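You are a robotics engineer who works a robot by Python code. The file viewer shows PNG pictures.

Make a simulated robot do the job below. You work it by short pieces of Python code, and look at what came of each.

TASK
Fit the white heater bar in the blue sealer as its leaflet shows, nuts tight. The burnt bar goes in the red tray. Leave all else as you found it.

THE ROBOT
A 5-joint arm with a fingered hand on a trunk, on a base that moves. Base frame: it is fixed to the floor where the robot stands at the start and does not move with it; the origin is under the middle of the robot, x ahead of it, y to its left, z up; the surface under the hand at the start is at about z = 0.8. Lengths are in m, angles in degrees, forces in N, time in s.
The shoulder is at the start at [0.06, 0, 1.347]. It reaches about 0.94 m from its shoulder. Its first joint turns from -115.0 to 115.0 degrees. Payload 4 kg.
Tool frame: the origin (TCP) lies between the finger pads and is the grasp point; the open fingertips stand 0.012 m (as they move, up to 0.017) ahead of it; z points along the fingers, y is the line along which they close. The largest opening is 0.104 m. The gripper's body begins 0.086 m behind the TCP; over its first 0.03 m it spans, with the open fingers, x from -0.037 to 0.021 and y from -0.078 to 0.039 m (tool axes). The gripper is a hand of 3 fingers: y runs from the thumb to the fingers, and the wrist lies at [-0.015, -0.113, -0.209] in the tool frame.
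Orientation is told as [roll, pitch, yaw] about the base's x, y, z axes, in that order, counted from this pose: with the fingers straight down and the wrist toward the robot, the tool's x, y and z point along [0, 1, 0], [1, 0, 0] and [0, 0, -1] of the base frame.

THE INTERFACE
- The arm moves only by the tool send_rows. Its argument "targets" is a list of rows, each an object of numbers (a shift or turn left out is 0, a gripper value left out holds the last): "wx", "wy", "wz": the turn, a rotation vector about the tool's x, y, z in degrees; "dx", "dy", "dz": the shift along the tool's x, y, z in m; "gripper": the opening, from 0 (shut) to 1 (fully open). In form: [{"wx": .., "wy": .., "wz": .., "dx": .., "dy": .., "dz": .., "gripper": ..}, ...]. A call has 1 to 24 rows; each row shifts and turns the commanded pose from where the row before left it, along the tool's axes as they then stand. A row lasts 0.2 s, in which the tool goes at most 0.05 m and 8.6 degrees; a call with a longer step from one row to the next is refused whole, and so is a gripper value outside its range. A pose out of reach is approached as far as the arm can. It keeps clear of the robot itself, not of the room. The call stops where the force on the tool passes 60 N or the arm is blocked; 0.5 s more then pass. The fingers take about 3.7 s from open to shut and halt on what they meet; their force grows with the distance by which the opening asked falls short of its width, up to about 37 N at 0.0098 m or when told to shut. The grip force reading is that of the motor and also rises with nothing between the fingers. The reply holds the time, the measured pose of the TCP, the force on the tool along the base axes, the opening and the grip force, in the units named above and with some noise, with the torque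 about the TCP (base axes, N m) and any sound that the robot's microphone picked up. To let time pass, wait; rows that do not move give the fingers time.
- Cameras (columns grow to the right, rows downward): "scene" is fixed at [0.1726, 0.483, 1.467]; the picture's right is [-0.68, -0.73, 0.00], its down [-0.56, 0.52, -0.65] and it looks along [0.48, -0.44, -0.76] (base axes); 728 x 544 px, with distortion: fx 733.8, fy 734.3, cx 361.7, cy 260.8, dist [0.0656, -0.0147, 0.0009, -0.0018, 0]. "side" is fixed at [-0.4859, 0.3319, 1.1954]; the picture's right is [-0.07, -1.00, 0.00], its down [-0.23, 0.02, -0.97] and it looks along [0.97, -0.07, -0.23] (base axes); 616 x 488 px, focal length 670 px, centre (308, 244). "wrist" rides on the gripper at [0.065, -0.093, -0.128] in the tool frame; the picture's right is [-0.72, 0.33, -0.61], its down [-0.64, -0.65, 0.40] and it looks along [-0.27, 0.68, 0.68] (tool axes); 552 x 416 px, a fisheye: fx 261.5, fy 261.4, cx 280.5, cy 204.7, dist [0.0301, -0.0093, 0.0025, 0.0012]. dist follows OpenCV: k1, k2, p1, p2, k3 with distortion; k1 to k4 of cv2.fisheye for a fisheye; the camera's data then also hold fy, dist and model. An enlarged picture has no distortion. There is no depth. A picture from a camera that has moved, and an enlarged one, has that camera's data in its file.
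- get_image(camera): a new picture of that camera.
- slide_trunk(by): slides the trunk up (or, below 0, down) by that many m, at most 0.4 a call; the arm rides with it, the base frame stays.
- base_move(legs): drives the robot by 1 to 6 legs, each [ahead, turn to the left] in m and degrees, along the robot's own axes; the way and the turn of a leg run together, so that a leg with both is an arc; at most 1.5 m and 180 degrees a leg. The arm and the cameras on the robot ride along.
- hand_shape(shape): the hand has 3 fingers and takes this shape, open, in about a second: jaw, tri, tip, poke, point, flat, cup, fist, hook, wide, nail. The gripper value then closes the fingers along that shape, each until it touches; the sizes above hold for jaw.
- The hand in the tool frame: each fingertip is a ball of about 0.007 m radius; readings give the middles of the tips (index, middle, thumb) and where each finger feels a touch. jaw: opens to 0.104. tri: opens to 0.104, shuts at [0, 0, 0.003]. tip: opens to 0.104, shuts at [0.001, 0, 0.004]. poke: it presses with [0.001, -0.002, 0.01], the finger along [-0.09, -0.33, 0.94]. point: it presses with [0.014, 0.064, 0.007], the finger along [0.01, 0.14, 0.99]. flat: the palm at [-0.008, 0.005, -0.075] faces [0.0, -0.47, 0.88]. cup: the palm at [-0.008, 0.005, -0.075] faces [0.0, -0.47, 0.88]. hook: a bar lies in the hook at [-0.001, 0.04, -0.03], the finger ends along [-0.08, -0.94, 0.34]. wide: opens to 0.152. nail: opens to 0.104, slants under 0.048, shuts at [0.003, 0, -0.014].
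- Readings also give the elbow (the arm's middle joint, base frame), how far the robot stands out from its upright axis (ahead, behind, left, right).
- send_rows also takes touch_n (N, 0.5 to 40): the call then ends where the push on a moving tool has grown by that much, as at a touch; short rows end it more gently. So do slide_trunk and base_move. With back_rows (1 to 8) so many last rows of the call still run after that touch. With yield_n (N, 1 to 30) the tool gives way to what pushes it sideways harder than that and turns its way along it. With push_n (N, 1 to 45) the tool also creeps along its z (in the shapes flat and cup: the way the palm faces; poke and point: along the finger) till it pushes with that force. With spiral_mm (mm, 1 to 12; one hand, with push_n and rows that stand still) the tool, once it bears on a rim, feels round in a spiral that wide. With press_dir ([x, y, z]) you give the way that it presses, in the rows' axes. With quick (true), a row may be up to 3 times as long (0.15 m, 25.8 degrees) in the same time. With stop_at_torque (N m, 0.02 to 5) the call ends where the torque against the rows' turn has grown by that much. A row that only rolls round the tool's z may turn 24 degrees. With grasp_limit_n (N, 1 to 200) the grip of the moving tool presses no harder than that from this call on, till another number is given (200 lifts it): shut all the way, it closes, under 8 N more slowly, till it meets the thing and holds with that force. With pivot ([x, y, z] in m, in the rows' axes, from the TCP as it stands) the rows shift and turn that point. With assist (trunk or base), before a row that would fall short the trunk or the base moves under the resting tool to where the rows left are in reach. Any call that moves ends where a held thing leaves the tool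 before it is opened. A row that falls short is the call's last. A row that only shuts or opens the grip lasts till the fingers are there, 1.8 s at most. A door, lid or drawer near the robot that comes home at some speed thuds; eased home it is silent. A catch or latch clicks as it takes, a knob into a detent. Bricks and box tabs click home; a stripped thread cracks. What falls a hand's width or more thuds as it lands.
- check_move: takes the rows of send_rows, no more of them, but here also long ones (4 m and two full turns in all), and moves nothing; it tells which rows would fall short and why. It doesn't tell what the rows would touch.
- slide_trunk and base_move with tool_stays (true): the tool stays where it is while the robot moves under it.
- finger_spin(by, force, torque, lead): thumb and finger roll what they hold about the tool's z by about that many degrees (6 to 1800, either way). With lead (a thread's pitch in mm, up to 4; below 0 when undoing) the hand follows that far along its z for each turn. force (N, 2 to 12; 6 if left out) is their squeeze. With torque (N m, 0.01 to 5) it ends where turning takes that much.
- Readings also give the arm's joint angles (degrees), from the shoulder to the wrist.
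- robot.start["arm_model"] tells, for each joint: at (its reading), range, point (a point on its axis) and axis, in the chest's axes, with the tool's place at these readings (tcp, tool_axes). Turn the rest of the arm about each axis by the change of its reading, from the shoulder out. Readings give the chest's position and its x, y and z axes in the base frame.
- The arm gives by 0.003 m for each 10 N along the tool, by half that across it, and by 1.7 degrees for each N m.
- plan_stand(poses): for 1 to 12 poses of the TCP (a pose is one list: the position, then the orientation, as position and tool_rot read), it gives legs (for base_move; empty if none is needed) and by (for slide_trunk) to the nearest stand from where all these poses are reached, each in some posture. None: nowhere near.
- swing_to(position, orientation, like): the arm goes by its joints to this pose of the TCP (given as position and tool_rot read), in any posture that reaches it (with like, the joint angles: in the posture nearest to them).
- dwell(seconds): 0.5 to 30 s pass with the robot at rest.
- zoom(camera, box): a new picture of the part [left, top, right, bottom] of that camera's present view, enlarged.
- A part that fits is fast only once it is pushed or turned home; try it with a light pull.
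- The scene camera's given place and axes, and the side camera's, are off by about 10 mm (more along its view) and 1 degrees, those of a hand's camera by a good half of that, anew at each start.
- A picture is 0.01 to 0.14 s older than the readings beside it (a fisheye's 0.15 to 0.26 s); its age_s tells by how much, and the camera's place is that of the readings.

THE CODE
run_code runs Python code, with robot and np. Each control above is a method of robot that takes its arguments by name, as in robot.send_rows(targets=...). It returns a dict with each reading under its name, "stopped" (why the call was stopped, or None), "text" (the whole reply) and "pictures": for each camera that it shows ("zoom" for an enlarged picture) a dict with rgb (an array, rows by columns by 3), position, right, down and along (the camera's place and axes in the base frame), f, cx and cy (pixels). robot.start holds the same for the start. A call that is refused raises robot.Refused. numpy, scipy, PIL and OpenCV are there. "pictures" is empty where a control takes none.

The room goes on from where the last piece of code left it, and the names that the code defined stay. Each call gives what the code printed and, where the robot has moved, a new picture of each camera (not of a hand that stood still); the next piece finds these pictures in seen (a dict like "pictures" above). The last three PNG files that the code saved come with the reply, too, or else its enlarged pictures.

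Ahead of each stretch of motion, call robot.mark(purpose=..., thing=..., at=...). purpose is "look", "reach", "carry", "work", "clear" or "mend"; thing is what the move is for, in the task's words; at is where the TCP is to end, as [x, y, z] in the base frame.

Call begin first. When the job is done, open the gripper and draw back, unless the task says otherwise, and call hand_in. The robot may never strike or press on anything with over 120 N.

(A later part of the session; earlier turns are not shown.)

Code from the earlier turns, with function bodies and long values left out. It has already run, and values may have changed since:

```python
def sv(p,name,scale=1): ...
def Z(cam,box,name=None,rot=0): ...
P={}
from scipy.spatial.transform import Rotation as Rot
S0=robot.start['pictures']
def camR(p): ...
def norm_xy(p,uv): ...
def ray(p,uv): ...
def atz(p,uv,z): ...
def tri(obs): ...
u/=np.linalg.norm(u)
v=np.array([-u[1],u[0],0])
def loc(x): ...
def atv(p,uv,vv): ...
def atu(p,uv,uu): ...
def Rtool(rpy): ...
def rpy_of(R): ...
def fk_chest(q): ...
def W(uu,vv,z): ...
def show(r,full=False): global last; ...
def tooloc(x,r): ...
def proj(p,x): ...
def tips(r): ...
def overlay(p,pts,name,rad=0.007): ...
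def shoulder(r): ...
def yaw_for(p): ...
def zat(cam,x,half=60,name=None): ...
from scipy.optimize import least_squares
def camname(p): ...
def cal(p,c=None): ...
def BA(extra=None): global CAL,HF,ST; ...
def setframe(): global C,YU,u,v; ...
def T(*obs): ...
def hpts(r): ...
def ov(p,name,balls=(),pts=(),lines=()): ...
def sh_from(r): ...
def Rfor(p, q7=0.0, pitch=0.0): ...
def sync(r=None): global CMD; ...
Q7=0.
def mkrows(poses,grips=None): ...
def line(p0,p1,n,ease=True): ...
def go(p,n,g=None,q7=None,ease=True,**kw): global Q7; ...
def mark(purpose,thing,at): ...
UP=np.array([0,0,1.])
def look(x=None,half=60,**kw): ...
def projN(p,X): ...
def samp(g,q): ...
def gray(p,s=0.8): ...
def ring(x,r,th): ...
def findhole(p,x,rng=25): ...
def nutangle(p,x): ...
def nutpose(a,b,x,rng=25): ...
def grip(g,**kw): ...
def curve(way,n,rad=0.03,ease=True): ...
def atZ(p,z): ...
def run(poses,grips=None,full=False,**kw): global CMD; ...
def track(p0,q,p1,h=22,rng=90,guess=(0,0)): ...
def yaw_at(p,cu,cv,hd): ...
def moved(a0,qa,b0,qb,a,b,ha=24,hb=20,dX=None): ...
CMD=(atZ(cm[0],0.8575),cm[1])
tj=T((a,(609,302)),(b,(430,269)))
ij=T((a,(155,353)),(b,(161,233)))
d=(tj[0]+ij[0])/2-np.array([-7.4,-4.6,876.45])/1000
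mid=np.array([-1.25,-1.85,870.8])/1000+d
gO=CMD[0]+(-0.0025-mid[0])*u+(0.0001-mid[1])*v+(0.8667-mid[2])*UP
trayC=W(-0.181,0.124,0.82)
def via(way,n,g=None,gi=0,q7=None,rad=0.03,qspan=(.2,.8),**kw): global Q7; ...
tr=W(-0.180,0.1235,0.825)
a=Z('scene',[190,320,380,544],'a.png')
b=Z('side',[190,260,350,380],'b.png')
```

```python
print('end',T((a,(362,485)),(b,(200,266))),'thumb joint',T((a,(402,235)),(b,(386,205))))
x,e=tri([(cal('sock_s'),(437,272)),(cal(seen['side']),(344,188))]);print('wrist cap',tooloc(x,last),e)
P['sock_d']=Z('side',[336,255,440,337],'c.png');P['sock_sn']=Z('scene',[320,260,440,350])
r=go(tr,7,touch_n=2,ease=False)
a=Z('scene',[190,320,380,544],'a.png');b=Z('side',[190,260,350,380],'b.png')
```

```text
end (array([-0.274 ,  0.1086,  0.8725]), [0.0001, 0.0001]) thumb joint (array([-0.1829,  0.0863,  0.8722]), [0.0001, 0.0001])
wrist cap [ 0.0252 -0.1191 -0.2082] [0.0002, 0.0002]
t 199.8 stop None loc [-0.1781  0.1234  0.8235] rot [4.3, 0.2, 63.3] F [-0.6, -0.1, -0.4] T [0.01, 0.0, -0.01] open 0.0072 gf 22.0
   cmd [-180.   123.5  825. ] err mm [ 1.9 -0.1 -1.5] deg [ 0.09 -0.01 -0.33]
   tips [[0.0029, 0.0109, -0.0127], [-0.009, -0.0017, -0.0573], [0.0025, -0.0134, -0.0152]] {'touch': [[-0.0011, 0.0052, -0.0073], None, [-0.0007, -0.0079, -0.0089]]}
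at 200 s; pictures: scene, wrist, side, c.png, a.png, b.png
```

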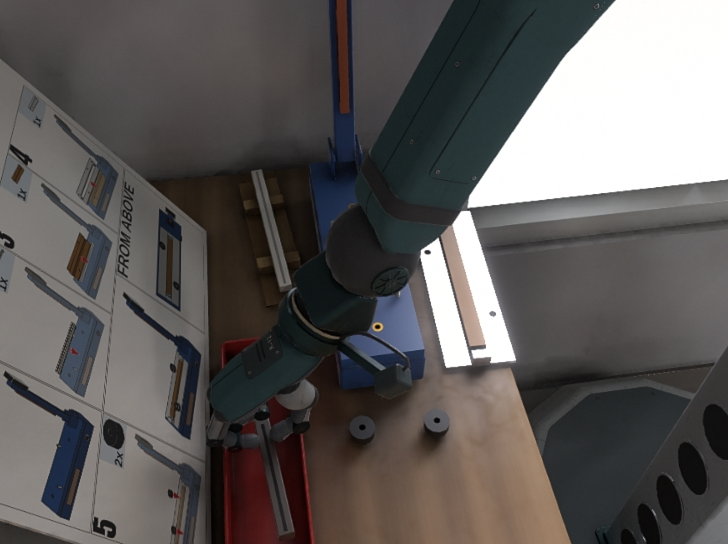

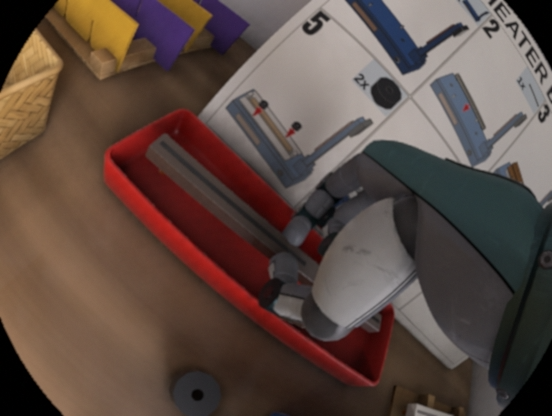

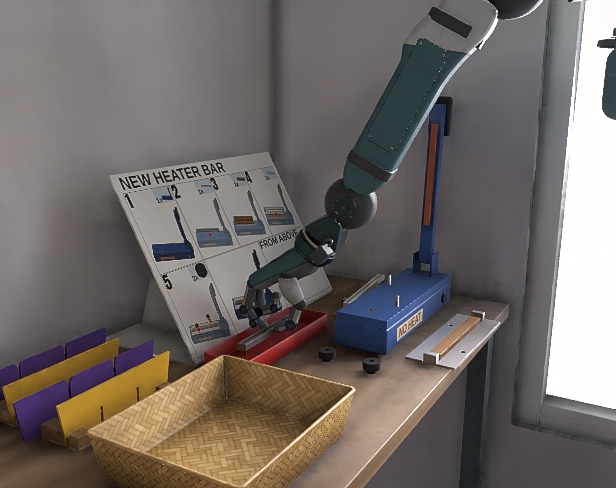

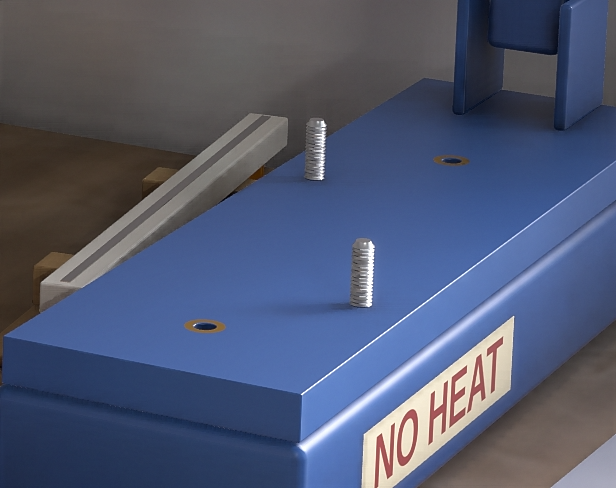

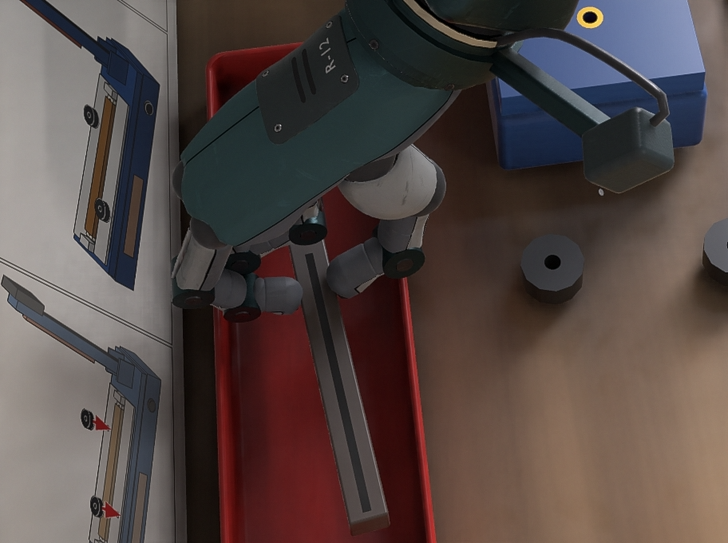

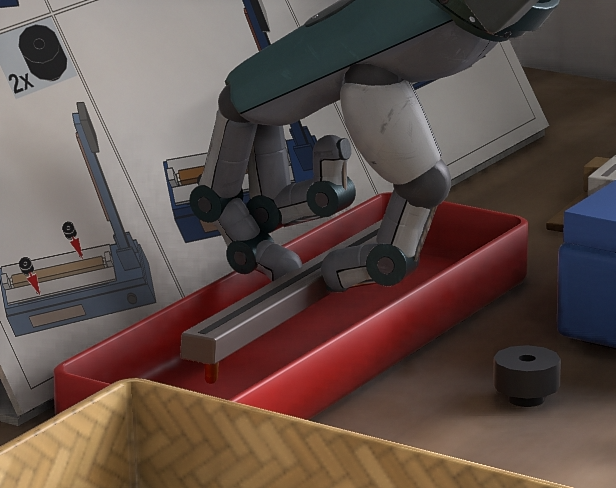

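```python
mark('clear','burnt bar',CMD[0]+0.02*UP)
r=grip(0.22)
a=Z('scene',[190,320,380,544],'a.png');b=Z('side',[190,260,350,380],'b.png');Z('wrist',[90,100,400,400],'c.png')
print('sockets',T(('sock_sn',(355,372)),('sock_d',(205,326))),loc(atz(cal('sock_d'),(205,326),0.8587)),loc(atz(cal('sock_d'),(452,160.5),0.8587)),T(('sock_s',(387,471)),('sock_d',(205,326))))
print('arm top',loc(atv(cal(seen['side']),(431,105),0.011)),loc(atv(cal(seen['side']),(431,124),0.005)),'handle',loc(atv(cal(seen['side']),(432,97),0.017)))
```

```text
t 200.9 stop None loc [-0.178   0.1233  0.8238] rot [4.3, 0.2, 63.3] F [0.3, -0.6, 0.0] T [-0.02, 0.03, -0.01] open 0.0238 gf 0.2
   cmd [-180.   123.5  825. ] err mm [ 2.  -0.2 -1.2] deg [ 0.09 -0.01 -0.33]
   tips [[0.0017, 0.0193, -0.0148], [-0.009, -0.0051, -0.0489], [0.0022, -0.0208, -0.0155]] {'mean force': [0.0, -0.11, -0.4]}
sockets (array([-0.0828, -0.0002,  0.8589]), [0.0023, 0.0023]) [-0.0862  0.0004  0.8587] [ 0.0873 -0.0002  0.8587] (array([-0.0871,  0.0001,  0.859 ]), [0.0001, 0.0001])
arm top [0.1713 0.011  1.1607] [0.1592 0.005  1.1284] handle [0.1914 0.017  1.1741]
at 201 s; pictures: scene, wrist, side, a.png, b.png, c.png
```

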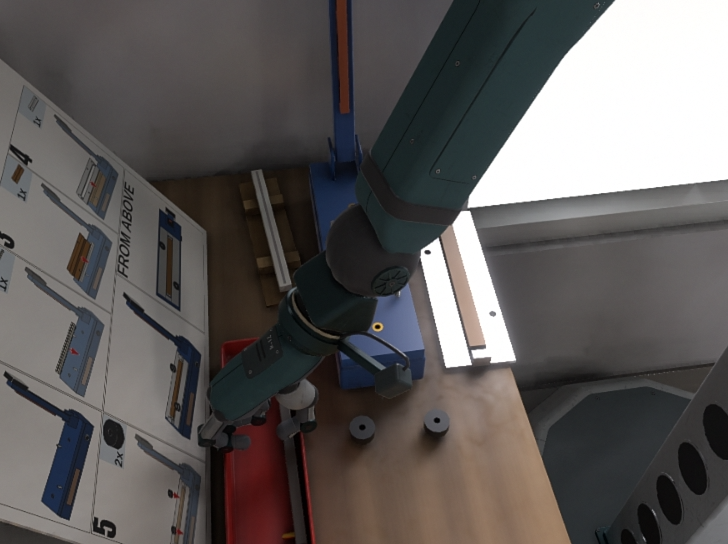

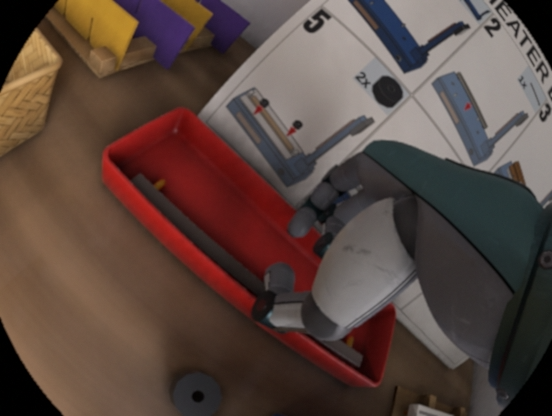

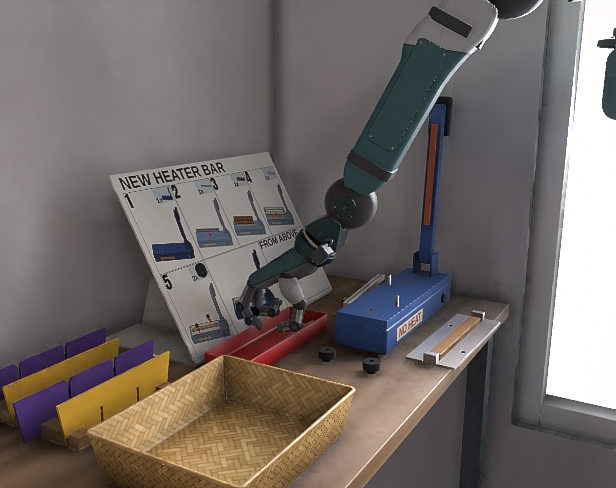

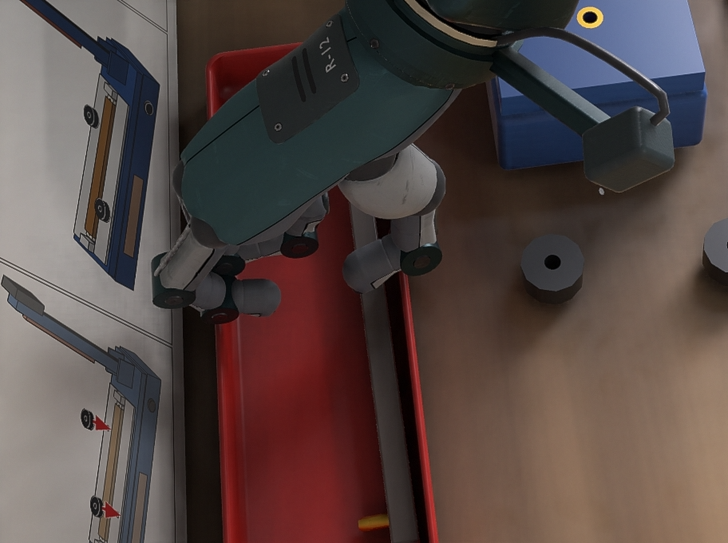

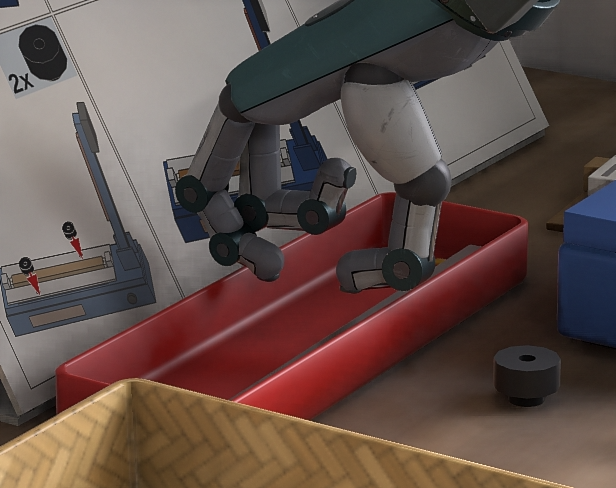

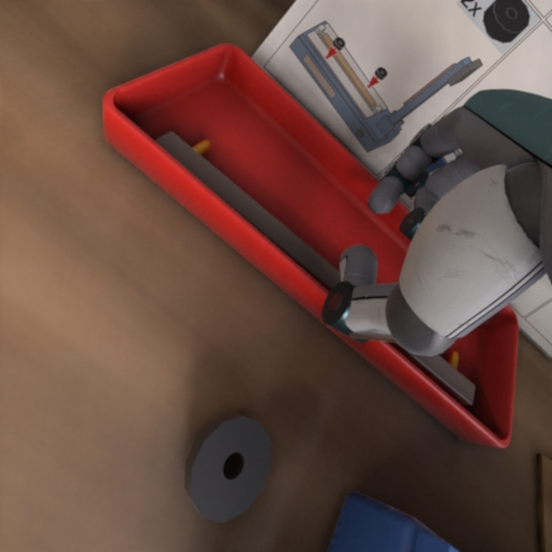

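```python
gW=W(0.0835,0.0975,0.8278)
mark('reach','white heater bar',gW)
r=via([atZ(CMD[0],0.885),atZ(gW,0.900)],13,rad=0.04,q7=1.5)
r=show(robot.hand_shape(shape='jaw'))
r=go(atZ(gW,0.875),11,g=0.28,ease=False)
r=go(atZ(gW,0.846),5,touch_n=3)
a,b=look(W(0.085,0.09,0.85),70);Z('scene',[270,20,470,200],'c.png')
```

```text
t 203.9 stop None loc [0.0832 0.0969 0.8989] rot [1.0, 0.0, 44.0] F [-0.2, 0.7, -0.2] T [-0.02, 0.0, 0.0] open 0.023 gf 0.1
   cmd [ 83.5  97.5 900. ] err mm [-0.3 -0.6 -1.1] deg [ 0.1  -0.01 -0.37]
   tips [[0.003, 0.0184, -0.0135], [-0.0093, -0.0032, -0.0486], [0.0022, -0.0208, -0.0155]] {}
t 204.8 stop None loc [0.0834 0.0968 0.8989] rot [1.0, 0.0, 44.0] F [0.0, -0.6, -0.3] T [0.0, 0.0, 0.01] open 0.093 gf 0.0
t 207.7 stop None loc [0.0827 0.0975 0.8728] rot [1.1, 0.2, 44.0] F [-1.0, 0.2, 0.6] T [0.0, 0.0, -0.02] open 0.0278 gf 0.0
   cmd [ 83.5  97.5 875. ] err mm [-0.8  0.  -2.2] deg [ 0.2   0.19 -0.37]
   tips [[0.0059, 0.0219, 0.0043], [-0.0107, 0.0214, 0.0043], [0.0003, -0.0219, 0.003]] {}
t 209.4 stop None loc [0.0833 0.096  0.8433] rot [1.1, 0.2, 44.0] F [-0.1, 0.6, 0.2] T [0.0, 0.0, -0.01] open 0.0278 gf 0.1
   cmd [ 83.5  97.5 846. ] err mm [-0.2 -1.5 -2.7] deg [ 0.2   0.19 -0.37]
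   tips [[0.0059, 0.0219, 0.0043], [-0.0107, 0.0214, 0.0043], [0.0003, -0.0219, 0.003]] {}
at 209 s; pictures: scene, wrist, side, a.png, b.png, c.png
```

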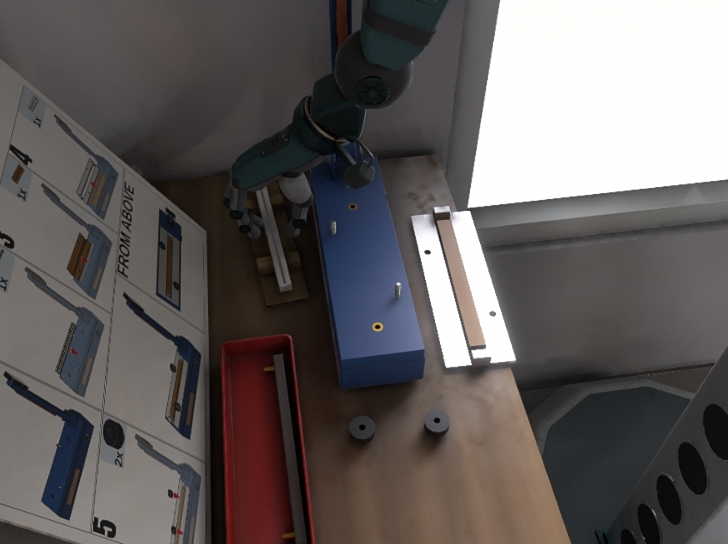

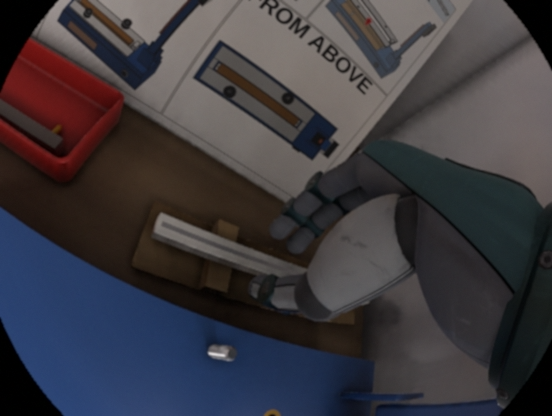

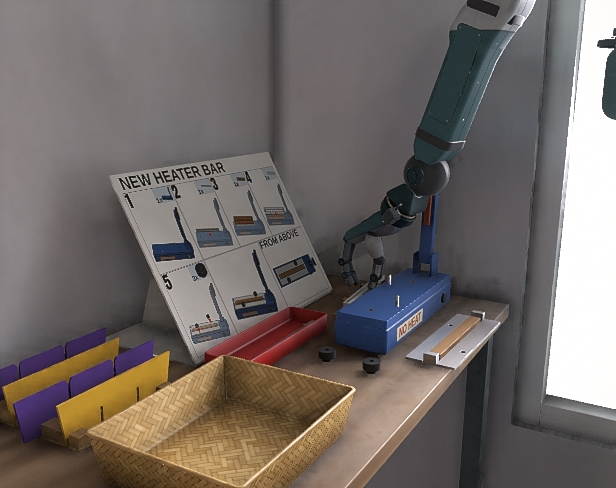

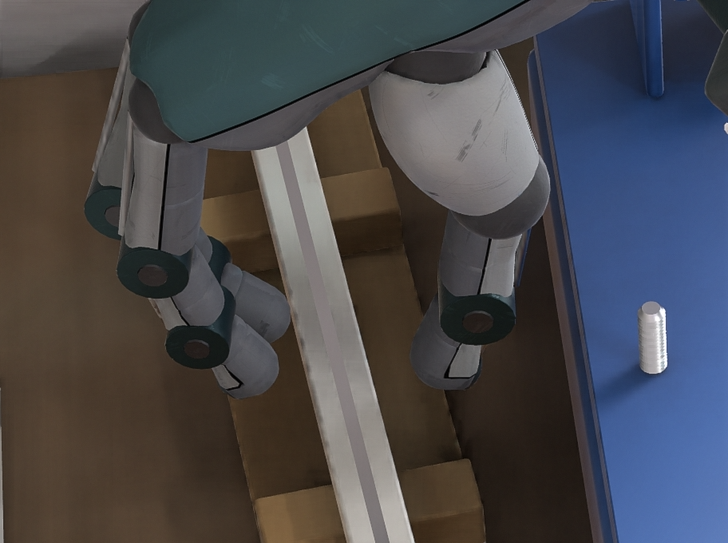

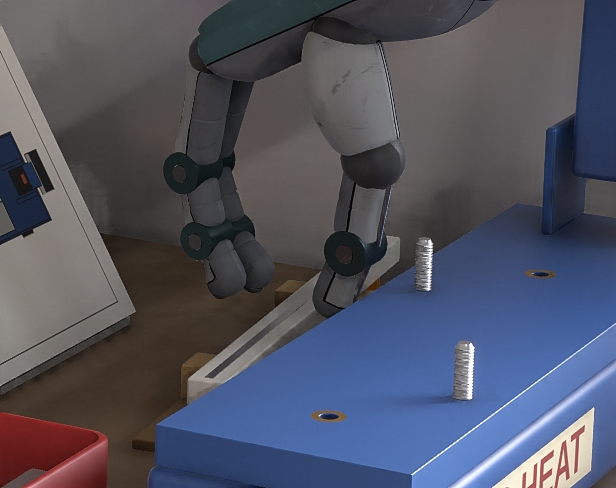

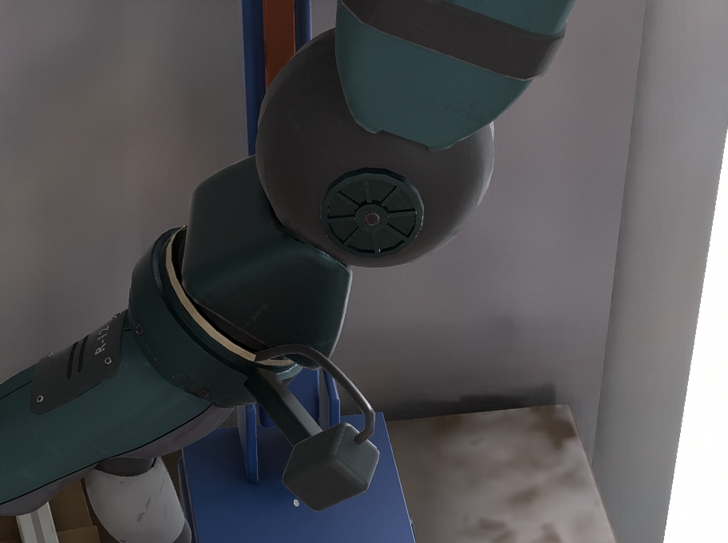

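```python
ti=T((a,(245,364)),(b,(226,278)));tm=T((a,(257,311)),(b,(255,270)));tt=T((a,(446,355)),(b,(333,297)));print(ti,tm,tt)
mid=((ti[0]+tm[0])/2+tt[0])/2;print(mid)
gW=CMD[0]+(0.0865-mid[0])*u+(0.0972-mid[1])*v+(0.8240-mid[2])*UP;print(loc(gW))
r=go(gW,5,touch_n=3,g=0.25)
r=grip(0.0,grasp_limit_n=14)
a=Z('scene',[215,160,335,315],'a.png');b=Z('side',[320,240,424,322],'b.png');Z('wrist',[130,140,340,350],'c.png')
```

```text
(array([0.0803, 0.1168, 0.8409]), [0.0002, 0.0002]) (array([0.0971, 0.1132, 0.8402]), [0.0002, 0.0002]) (array([0.0748, 0.072 , 0.8423]), [0.0002, 0.0002])
[0.0818 0.0935 0.8414]
[0.0882 0.1012 0.8286]
t 210.9 stop None loc [0.0879 0.1014 0.8259] rot [1.0, 0.2, 44.0] F [-0.1, -0.2, 0.4] T [-0.01, -0.02, -0.01] open 0.0254 gf 0.1
   cmd [ 88.2 101.2 828.6] err mm [-0.3  0.2 -2.7] deg [ 0.1   0.19 -0.  ]
   tips [[0.0056, 0.0197, 0.0038], [-0.0108, 0.0208, 0.0043], [-0.0001, -0.0209, 0.0023]] {}
t 212.6 stop None loc [0.0878 0.1014 0.8259] rot [1.0, 0.1, 44.0] F [0.4, 0.3, -0.2] T [-0.02, 0.0, 0.02] open 0.0123 gf 14.4
   cmd [ 88.2 101.2 828.6] err mm [-0.4  0.2 -2.7] deg [ 0.1   0.09 -0.  ]
   tips [[0.0058, 0.0088, 0.004], [-0.0116, 0.013, 0.0037], [-0.0004, -0.0143, 0.0017]] {'mean force': [0.06, 0.1, 0.33], 'touch': [[0.0051, 0.0051, 0.0038], [-0.0118, 0.0077, 0.0029], [0.0011, -0.0089, 0.0018]]}
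at 213 s; pictures: scene, wrist, side, a.png, b.png, c.png
```

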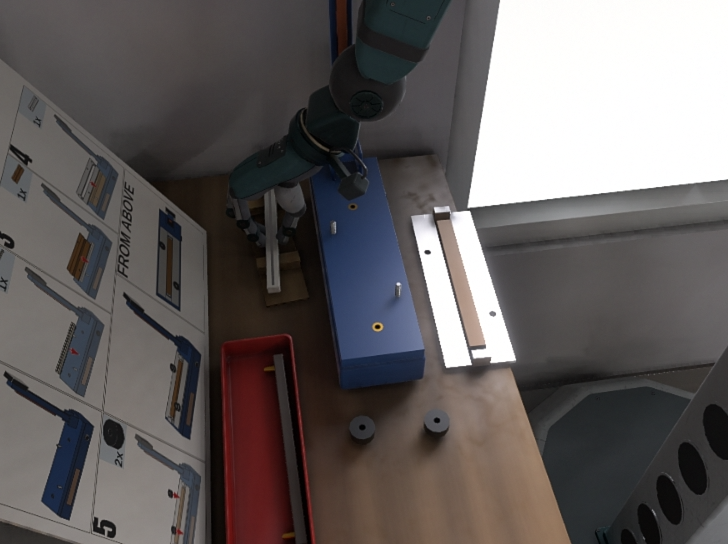

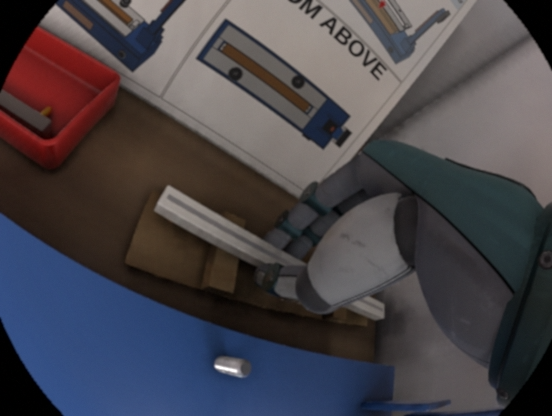

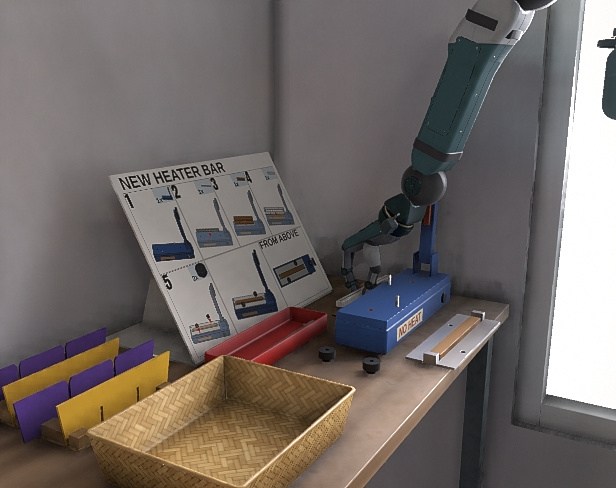

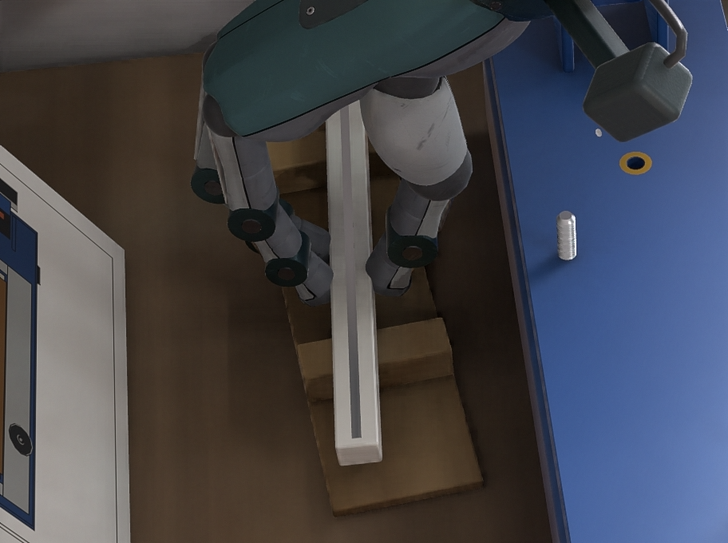

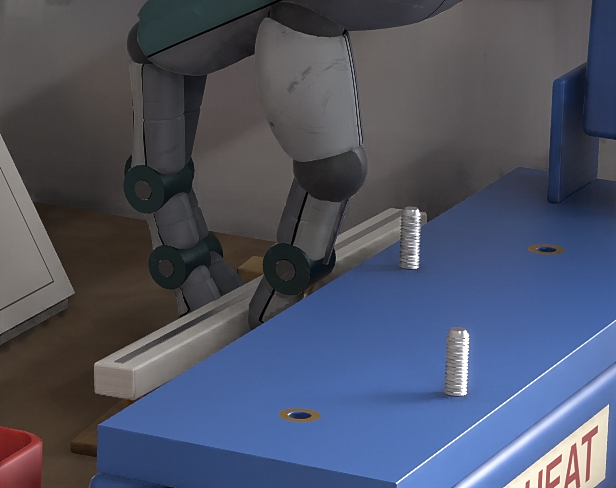

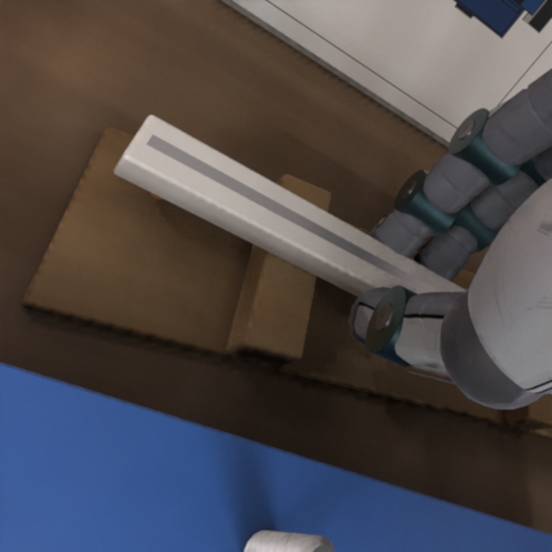

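```python
def stripe_pts(p,ys,x_guess,half=14):
    g=gray(p,0.7);out=[]
    for y,xg in zip(ys,x_guess):
        xs=np.arange(int(xg)-half,int(xg)+half+1);pr=g[int(y)-1:int(y)+2,xs].mean(0);w=np.clip(np.percentile(pr,70)-pr,0,None);w[w<0.4*w.max()]=0
        out.append(((xs*w).sum()/w.sum(),y))
    return out
ys=np.array([115,160,200,320,370,430]);sp=stripe_pts(a,ys,np.interp(ys,[110,435],[345,356]),11);print(sp)
X=np.array([loc(atz(cal(a),q,0.8286)) for q in sp]);k=np.polyfit(X[:,0],X[:,1],1);print('yaw',np.degrees(np.arctan(k[0])))
print('near end',T((a,(356.5,437.5)),(b,(118,363))))
print('tool yaw now',rpy_of(CMD[1])[2]-YU-90,'at sealer',rpy_of(Rfor(W(-0.016,0.003,.87),Q7))[2]-YU-90)
```

```text
[(np.float64(344.08267199568894), np.int64(115)), (np.float64(345.91308009556707), np.int64(160)), (np.float64(342.84966891048265), np.int64(200)), (np.float64(351.61916962512583), np.int64(320)), (np.float64(353.58897479407534), np.int64(370)), (np.float64(355.6612746364737), np.int64(430))]
yaw -2.4437115887091068
near end (array([0.0085, 0.1013, 0.8285]), [0.0001, 0.0001])
tool yaw now -12.12775308202933 at sealer -2.6853368345027775
at 213 s; pictures: none, as the robot has not moved
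```

```python
r=go(gW+0.0003*UP+0.001*u,2,g=0.22,q7=7.0)
r=grip(0.0,grasp_limit_n=14)
a=Z('scene',[215,160,335,315],'a.png');b=Z('side',[320,240,424,322],'b.png');Z('wrist',[130,140,340,350],'c.png')
```

```text
t 213.5 stop None loc [0.0887 0.1019 0.8268] rot [4.2, 0.3, 39.2] F [0.5, 0.2, -0.6] T [-0.03, 0.02, -0.02] open 0.0213 gf 0.0
   cmd [ 89.2 101.2 828.9] err mm [-0.6  0.7 -2.1] deg [-0.01  0.09 -0.02]
   tips [[0.0051, 0.0157, 0.0036], [-0.01, 0.0172, 0.0035], [-0.0002, -0.0188, 0.0026]] {}
t 214.7 stop None loc [0.0886 0.1018 0.8267] rot [4.1, 0.4, 39.3] F [0.8, -0.2, 0.7] T [0.02, -0.01, -0.03] open 0.0085 gf 14.3
   cmd [ 89.2 101.2 828.9] err mm [-0.6  0.6 -2.2] deg [-0.11  0.19  0.08]
   tips [[0.0057, 0.0088, 0.0042], [-0.0118, 0.0117, 0.0039], [-0.0001, -0.0135, 0.0025]] {'mean force': [0.27, 0.14, 0.32], 'touch': [[0.0055, 0.0051, 0.0043], [-0.0114, 0.0064, 0.004], [0.0008, -0.0083, 0.0026]]}
at 215 s; pictures: scene, wrist, side, a.png, b.png, c.png
```

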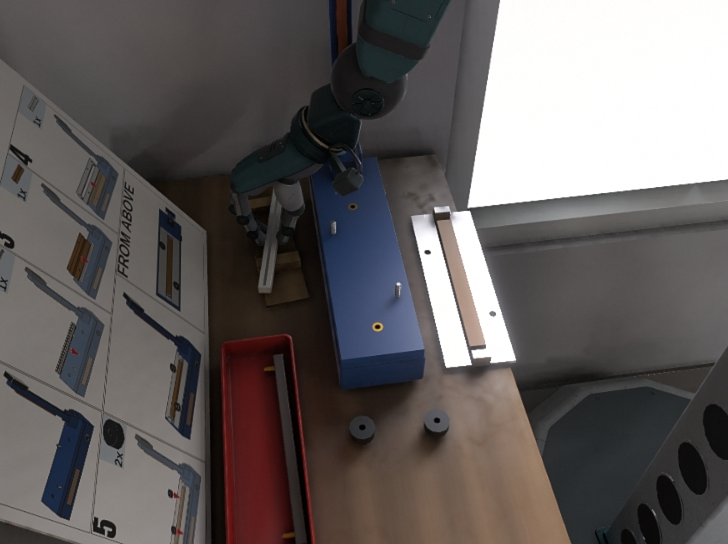

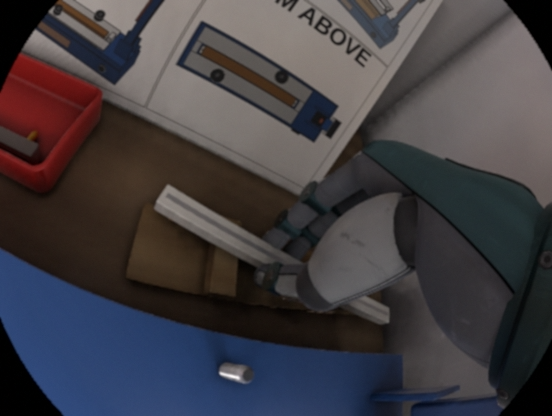

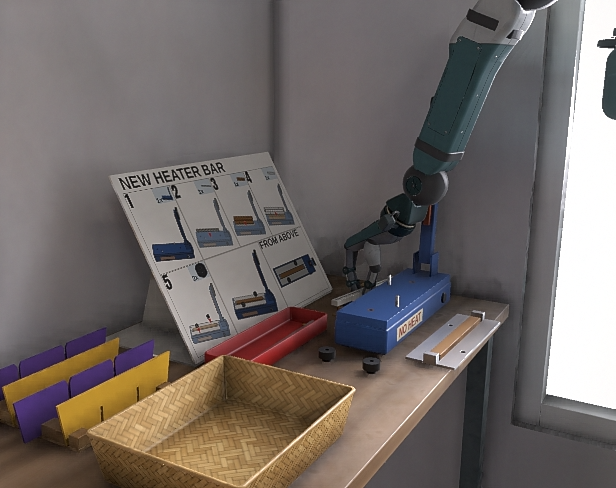

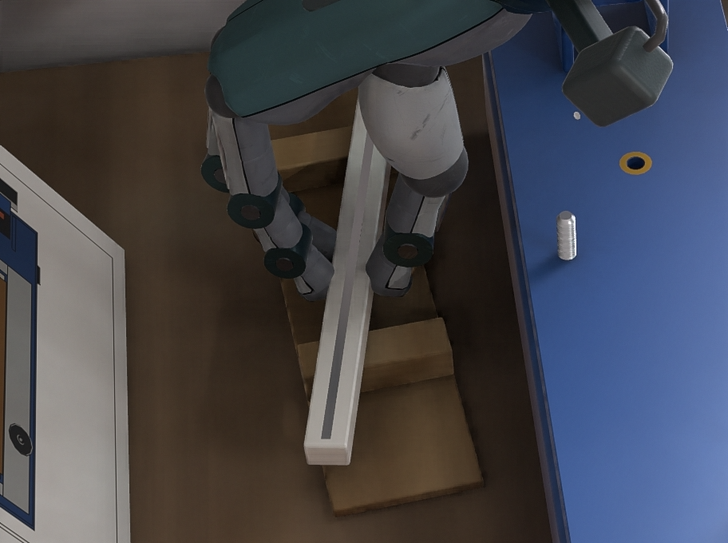

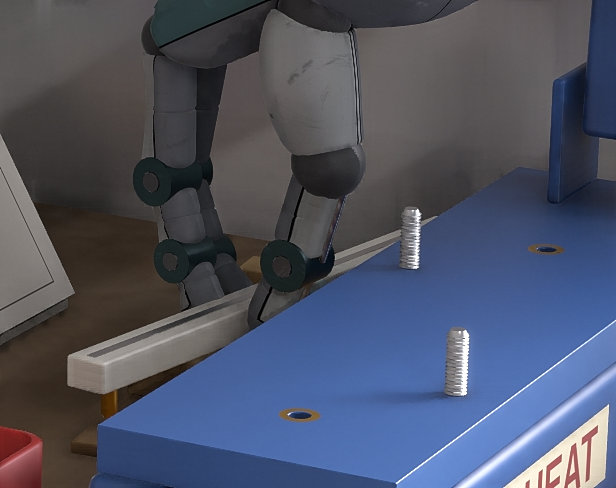

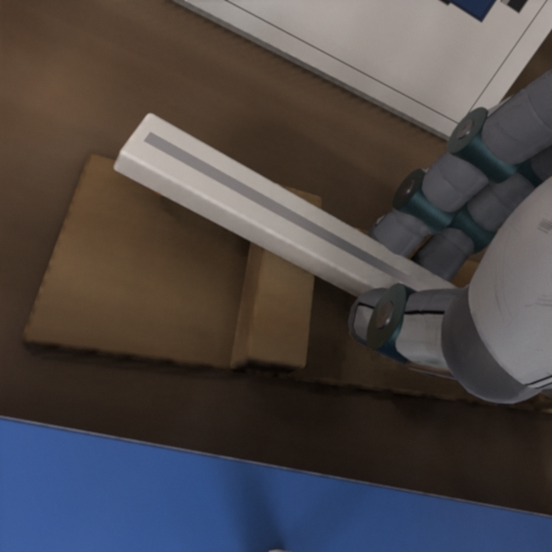

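```python
ys=np.array([150,175,300,330,370,430]);sp=stripe_pts(a,ys,np.interp(ys,[140,435],[369,327]),10)
X=np.array([loc(atz(cal(a),q,0.8286)) for q in sp]);k=np.polyfit(X[:,0],X[:,1],1);yw=np.degrees(np.arctan(k[0]));print('yaw',yw,X[:,1]-np.polyval(k,X[:,0]))
ne=T((a,(326.5,438.5)),(b,(91,355.5)));print('near end',ne)
def Wl(x): return W(*x)
ctr=ne[0]+0.0959*np.array([np.cos(np.radians(yw)),np.sin(np.radians(yw)),0])
ct=CMD[1].T@(Wl(ctr)-CMD[0]);print('centre in tool',ct)
p=W(-0.016,0.003,.87)
for _ in range(4): p=W(0,0.0001,0.8687)-Rfor(p,Q7)@ct
print(loc(p),'arrives with yaw',yw+rpy_of(Rfor(p,Q7))[2]-rpy_of(CMD[1])[2]);seatW=p
```

```text
yaw -10.380948167572454 [-0.0001  0.0001  0.0001  0.     -0.     -0.    ]
near end (array([0.0092, 0.1107, 0.829 ]), [0.0, 0.0])
centre in tool [-0.0159 -0.0033 -0.0013]
[-0.0154  0.0054  0.8686] arrives with yaw -0.9689201623505141
at 215 s; pictures: none, as the robot has not moved
```

```python
mark('carry','white heater bar',seatW)
r=via([atZ(CMD[0],0.908),W(0.015,0.07,0.908),atZ(seatW,0.908),seatW+0.017*UP],18,rad=[0.02,0.03,0.012],q7=5.9,qspan=(.4,.8))
def barlook():
    return Z('scene',[310,255,430,345],'a.png'),Z('side',[336,250,440,332],'b.png'),Z('scene',[295,165,415,255],'c.png')
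a,b,c=barlook()
```

```text
t 218.7 stop None loc [-0.0166  0.0039  0.8838] rot [3.8, 0.2, 49.3] F [0.1, 1.0, -0.7] T [0.03, 0.02, -0.02] open 0.0084 gf 13.9
   cmd [-15.4   5.4 885.6] err mm [-1.2 -1.5 -1.8] deg [ 0.25  0.05 -0.28]
   tips [[0.0057, 0.0088, 0.0042], [-0.0118, 0.0117, 0.0039], [-0.0001, -0.0135, 0.0025]] {'touch': [[0.0062, 0.0046, 0.0044], [-0.0121, 0.0068, 0.0047], [0.0007, -0.0087, 0.0031]]}
at 219 s; pictures: scene, wrist, side, a.png, b.png, c.png
```

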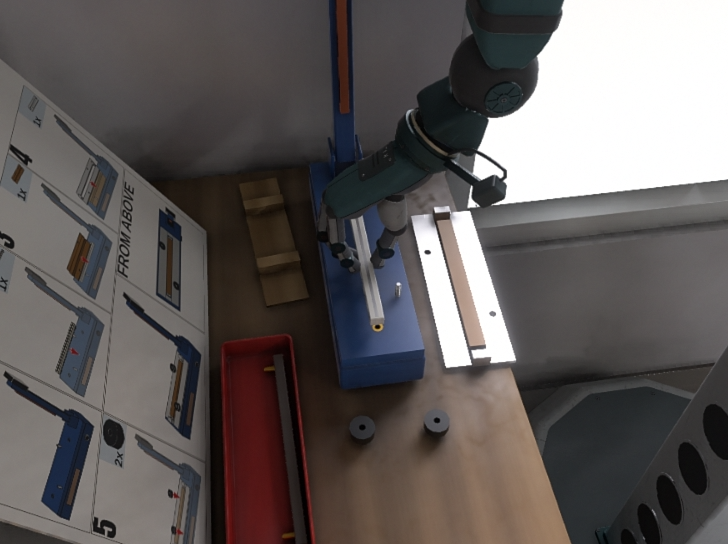

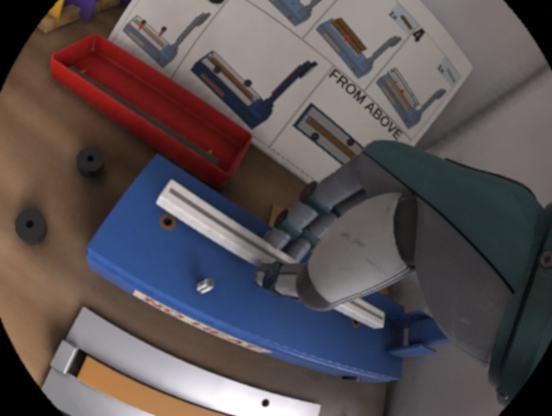

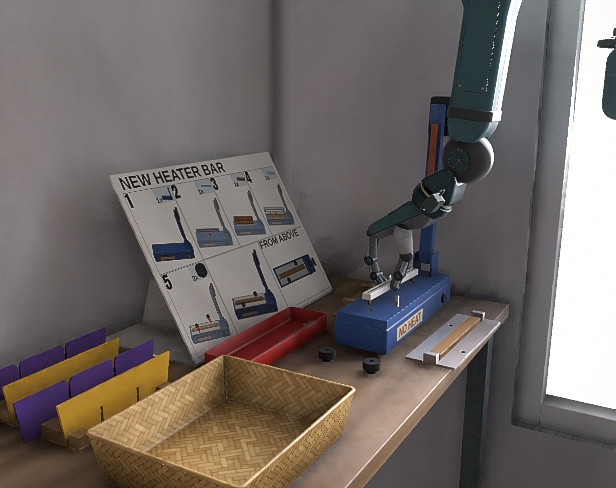

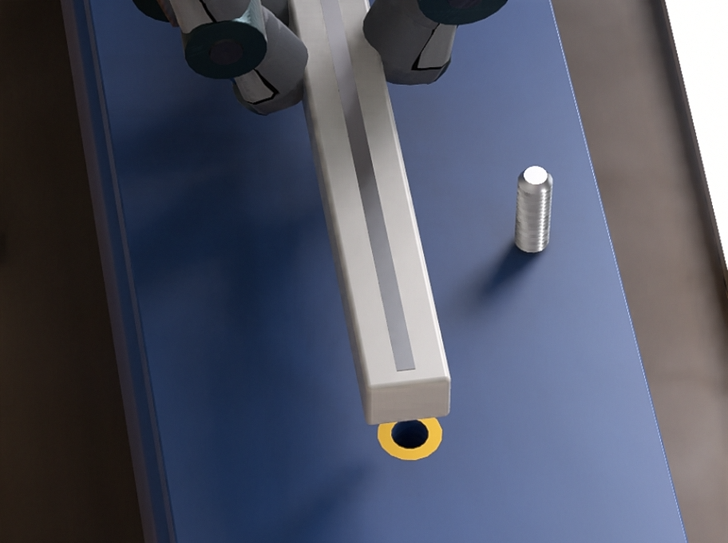

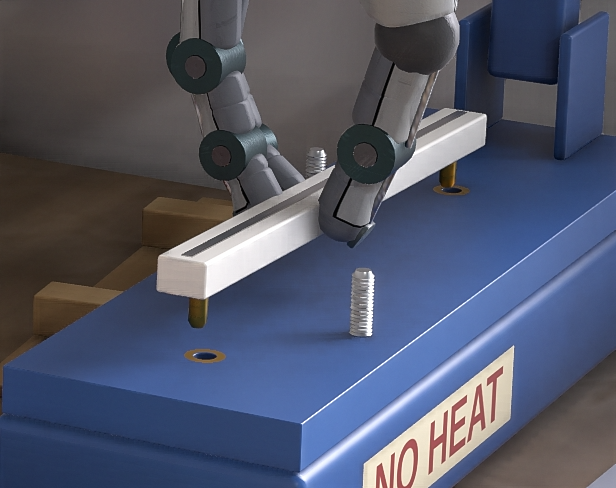

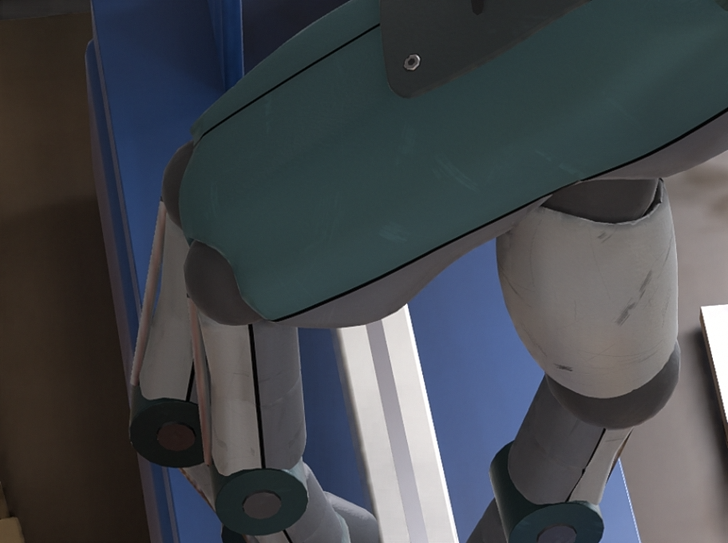

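```python
Bm=np.array([u,v,UP]).T
def fitpose(pts,lines,x0,prior=None):
    def TF(x,m): return Wl(x[:3]+Rot.from_euler('xyz',x[3:6]).apply(m))
    def f(x):
        o=[]
        for p,q,m in pts: o+=list(proj(cal(p),TF(x,m(x) if callable(m) else m))-q)
        for p,q,m0,m1 in lines:
            A=proj(cal(p),TF(x,m0));B=proj(cal(p),TF(x,m1));t=(B-A)/np.linalg.norm(B-A);o.append(t[0]*(q[1]-A[1])-t[1]*(q[0]-A[0]))
        if prior: o+=list(prior(x))
        return np.array(o)
    s=least_squares(f,x0,x_scale=.01);print('pose mm',np.round(s.x[:3]*1000,2),'deg',np.round(np.degrees(s.x[3:6]),2),s.x[6:],'res',np.round(s.fun,1))
    return s.x,lambda m:loc(TF(s.x,m))
E0,E1=[-.0959,0,0],[.0959,0,0]
x,F=fitpose([(a,(405.5,370),E0),(b,(188,255),E0),(b,(462,111),E1),(b,(197,328),lambda x:[-.0871,0,-x[6]]),(b,(447.5,186.5),lambda x:[.0871,0,-x[6]])],[(c,(373.5,323),E0,E1),(c,(413,540),E0,E1)],np.r_[0,0,.885,0,0,0,.021])
pn,pf=F([-.0871,0,-x[6]]),F([.0871,0,-x[6]]);print('pins',pn*1000,pf*1000)
print('sock near',T((a,(409.5,434)),(b,(205,356.3))),'far',loc(atz(cal(b),(452,190.5),0.859)))
Z('wrist',[320,285,400,355],'c.png')
```

```text
pose mm [  1.09   2.17 883.98] deg [-0.68  2.16 -0.33] [0.0213] res [-1.5 -0.9 -2.   1.4 -1.2  0.1  0.8 -0.1 -0.9  0.1  1.1 -4.3]
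pins [-86.7497   2.4165 866.0182] [ 87.3242   1.4236 859.4667]
sock near (array([-0.0872,  0.    ,  0.8589]), [0.0, 0.0]) far [ 0.086  -0.0008  0.859 ]
at 219 s; pictures: c.png
```

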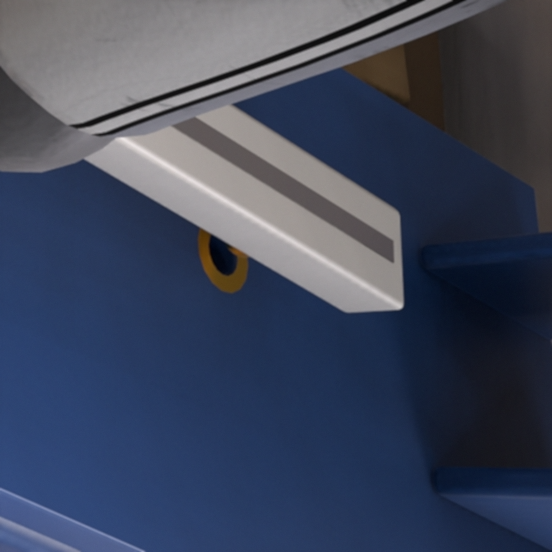

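```python
p1=CMD[0]-0.0019*v-0.0003*u;Q7=5.45
pts=[CMD[0]+(p1-CMD[0])*.6,p1-0.0004*UP,p1-0.002*UP,p1-0.0045*UP]
r=run([(x,Rfor(x,Q7)) for x in pts],touch_n=2.5)
a,b,c=barlook()
```

```text
t 219.9 stop None loc [-0.015   0.0021  0.8798] rot [3.4, 0.5, 49.7] F [-0.2, 0.5, -0.6] T [-0.02, 0.01, 0.02] open 0.0084 gf 14.2
   cmd [-15.7   3.5 881.1] err mm [ 0.7 -1.5 -1.3] deg [ 0.12  0.38 -0.3 ]
   tips [[0.0057, 0.0088, 0.0042], [-0.0118, 0.0117, 0.0039], [-0.0001, -0.0135, 0.0025]] {'touch': [[0.0062, 0.0045, 0.0042], [-0.0117, 0.0066, 0.0034], [0.0008, -0.0093, 0.0031]]}
at 220 s; pictures: scene, wrist, side, a.png, b.png, c.png
```

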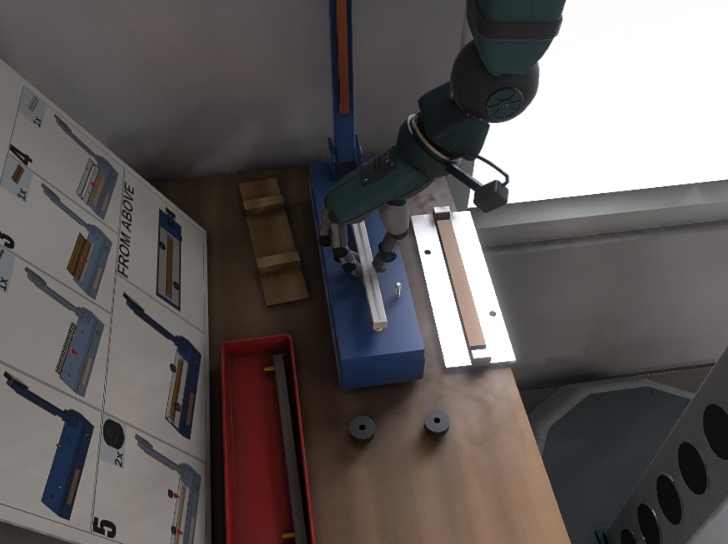

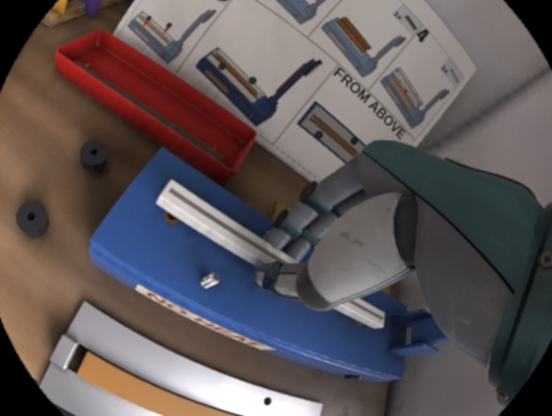

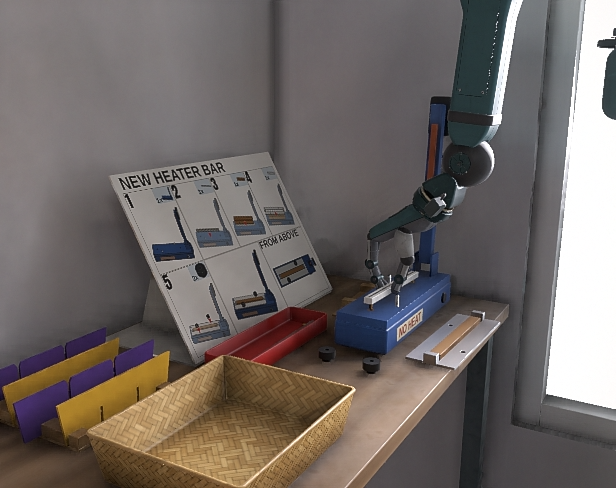

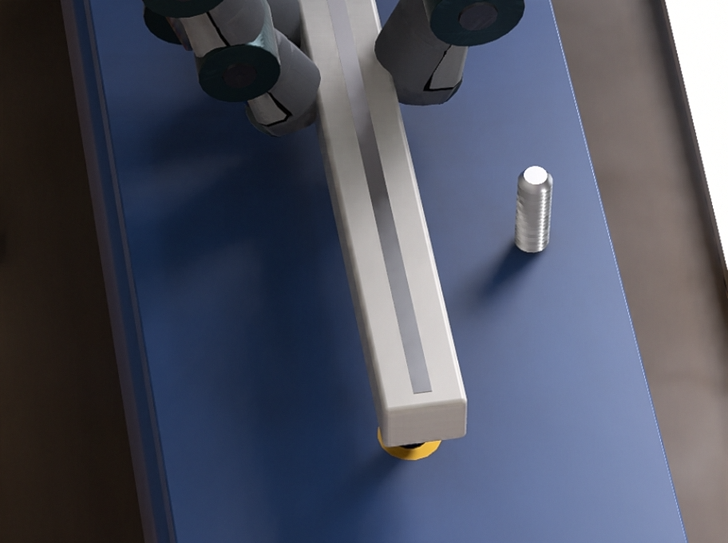

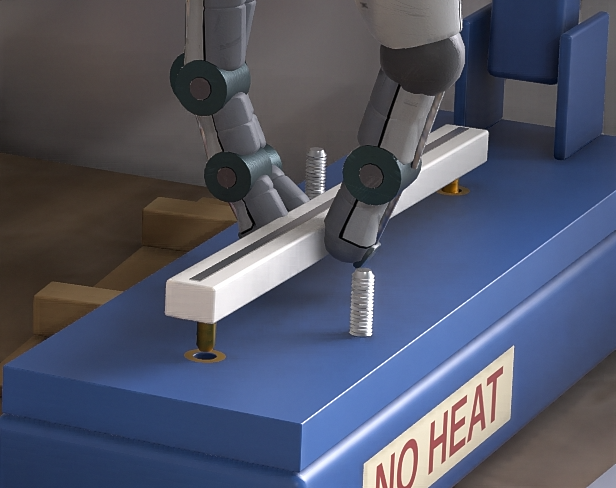

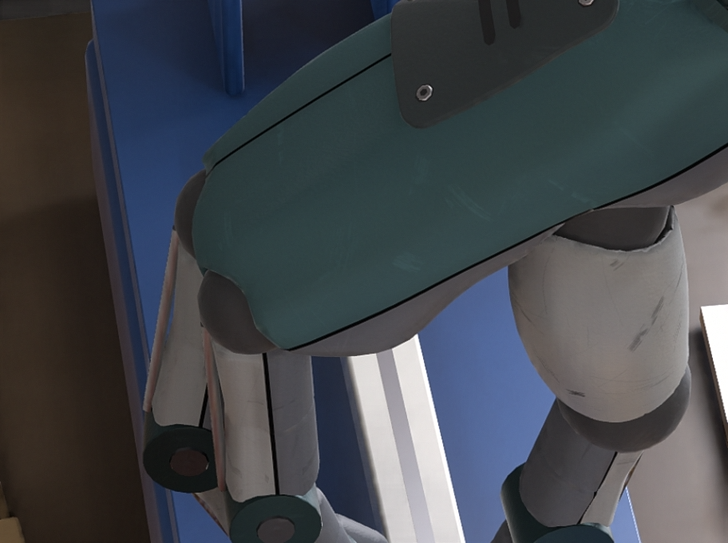

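```python
r=go(CMD[0]-0.009*UP,5,touch_n=3,ease=False)
a,b,c=barlook()
```

```text
t 221.3 stop None loc [-0.0163  0.0033  0.872 ] rot [3.3, 0.4, 49.8] F [0.4, -0.6, 1.6] T [0.02, -0.01, -0.02] open 0.0084 gf 14.5
   cmd [-15.7   3.5 872.1] err mm [-0.6 -0.2 -0.1] deg [ 0.02  0.28 -0.2 ]
   tips [[0.0057, 0.0088, 0.0042], [-0.0118, 0.0117, 0.0039], [-0.0001, -0.0135, 0.0025]] {'touch': [[0.0065, 0.0043, 0.0043], [-0.0119, 0.0071, 0.0057], [0.0008, -0.0091, 0.0034]]}
at 221 s; pictures: scene, wrist, side, a.png, b.png, c.png
```

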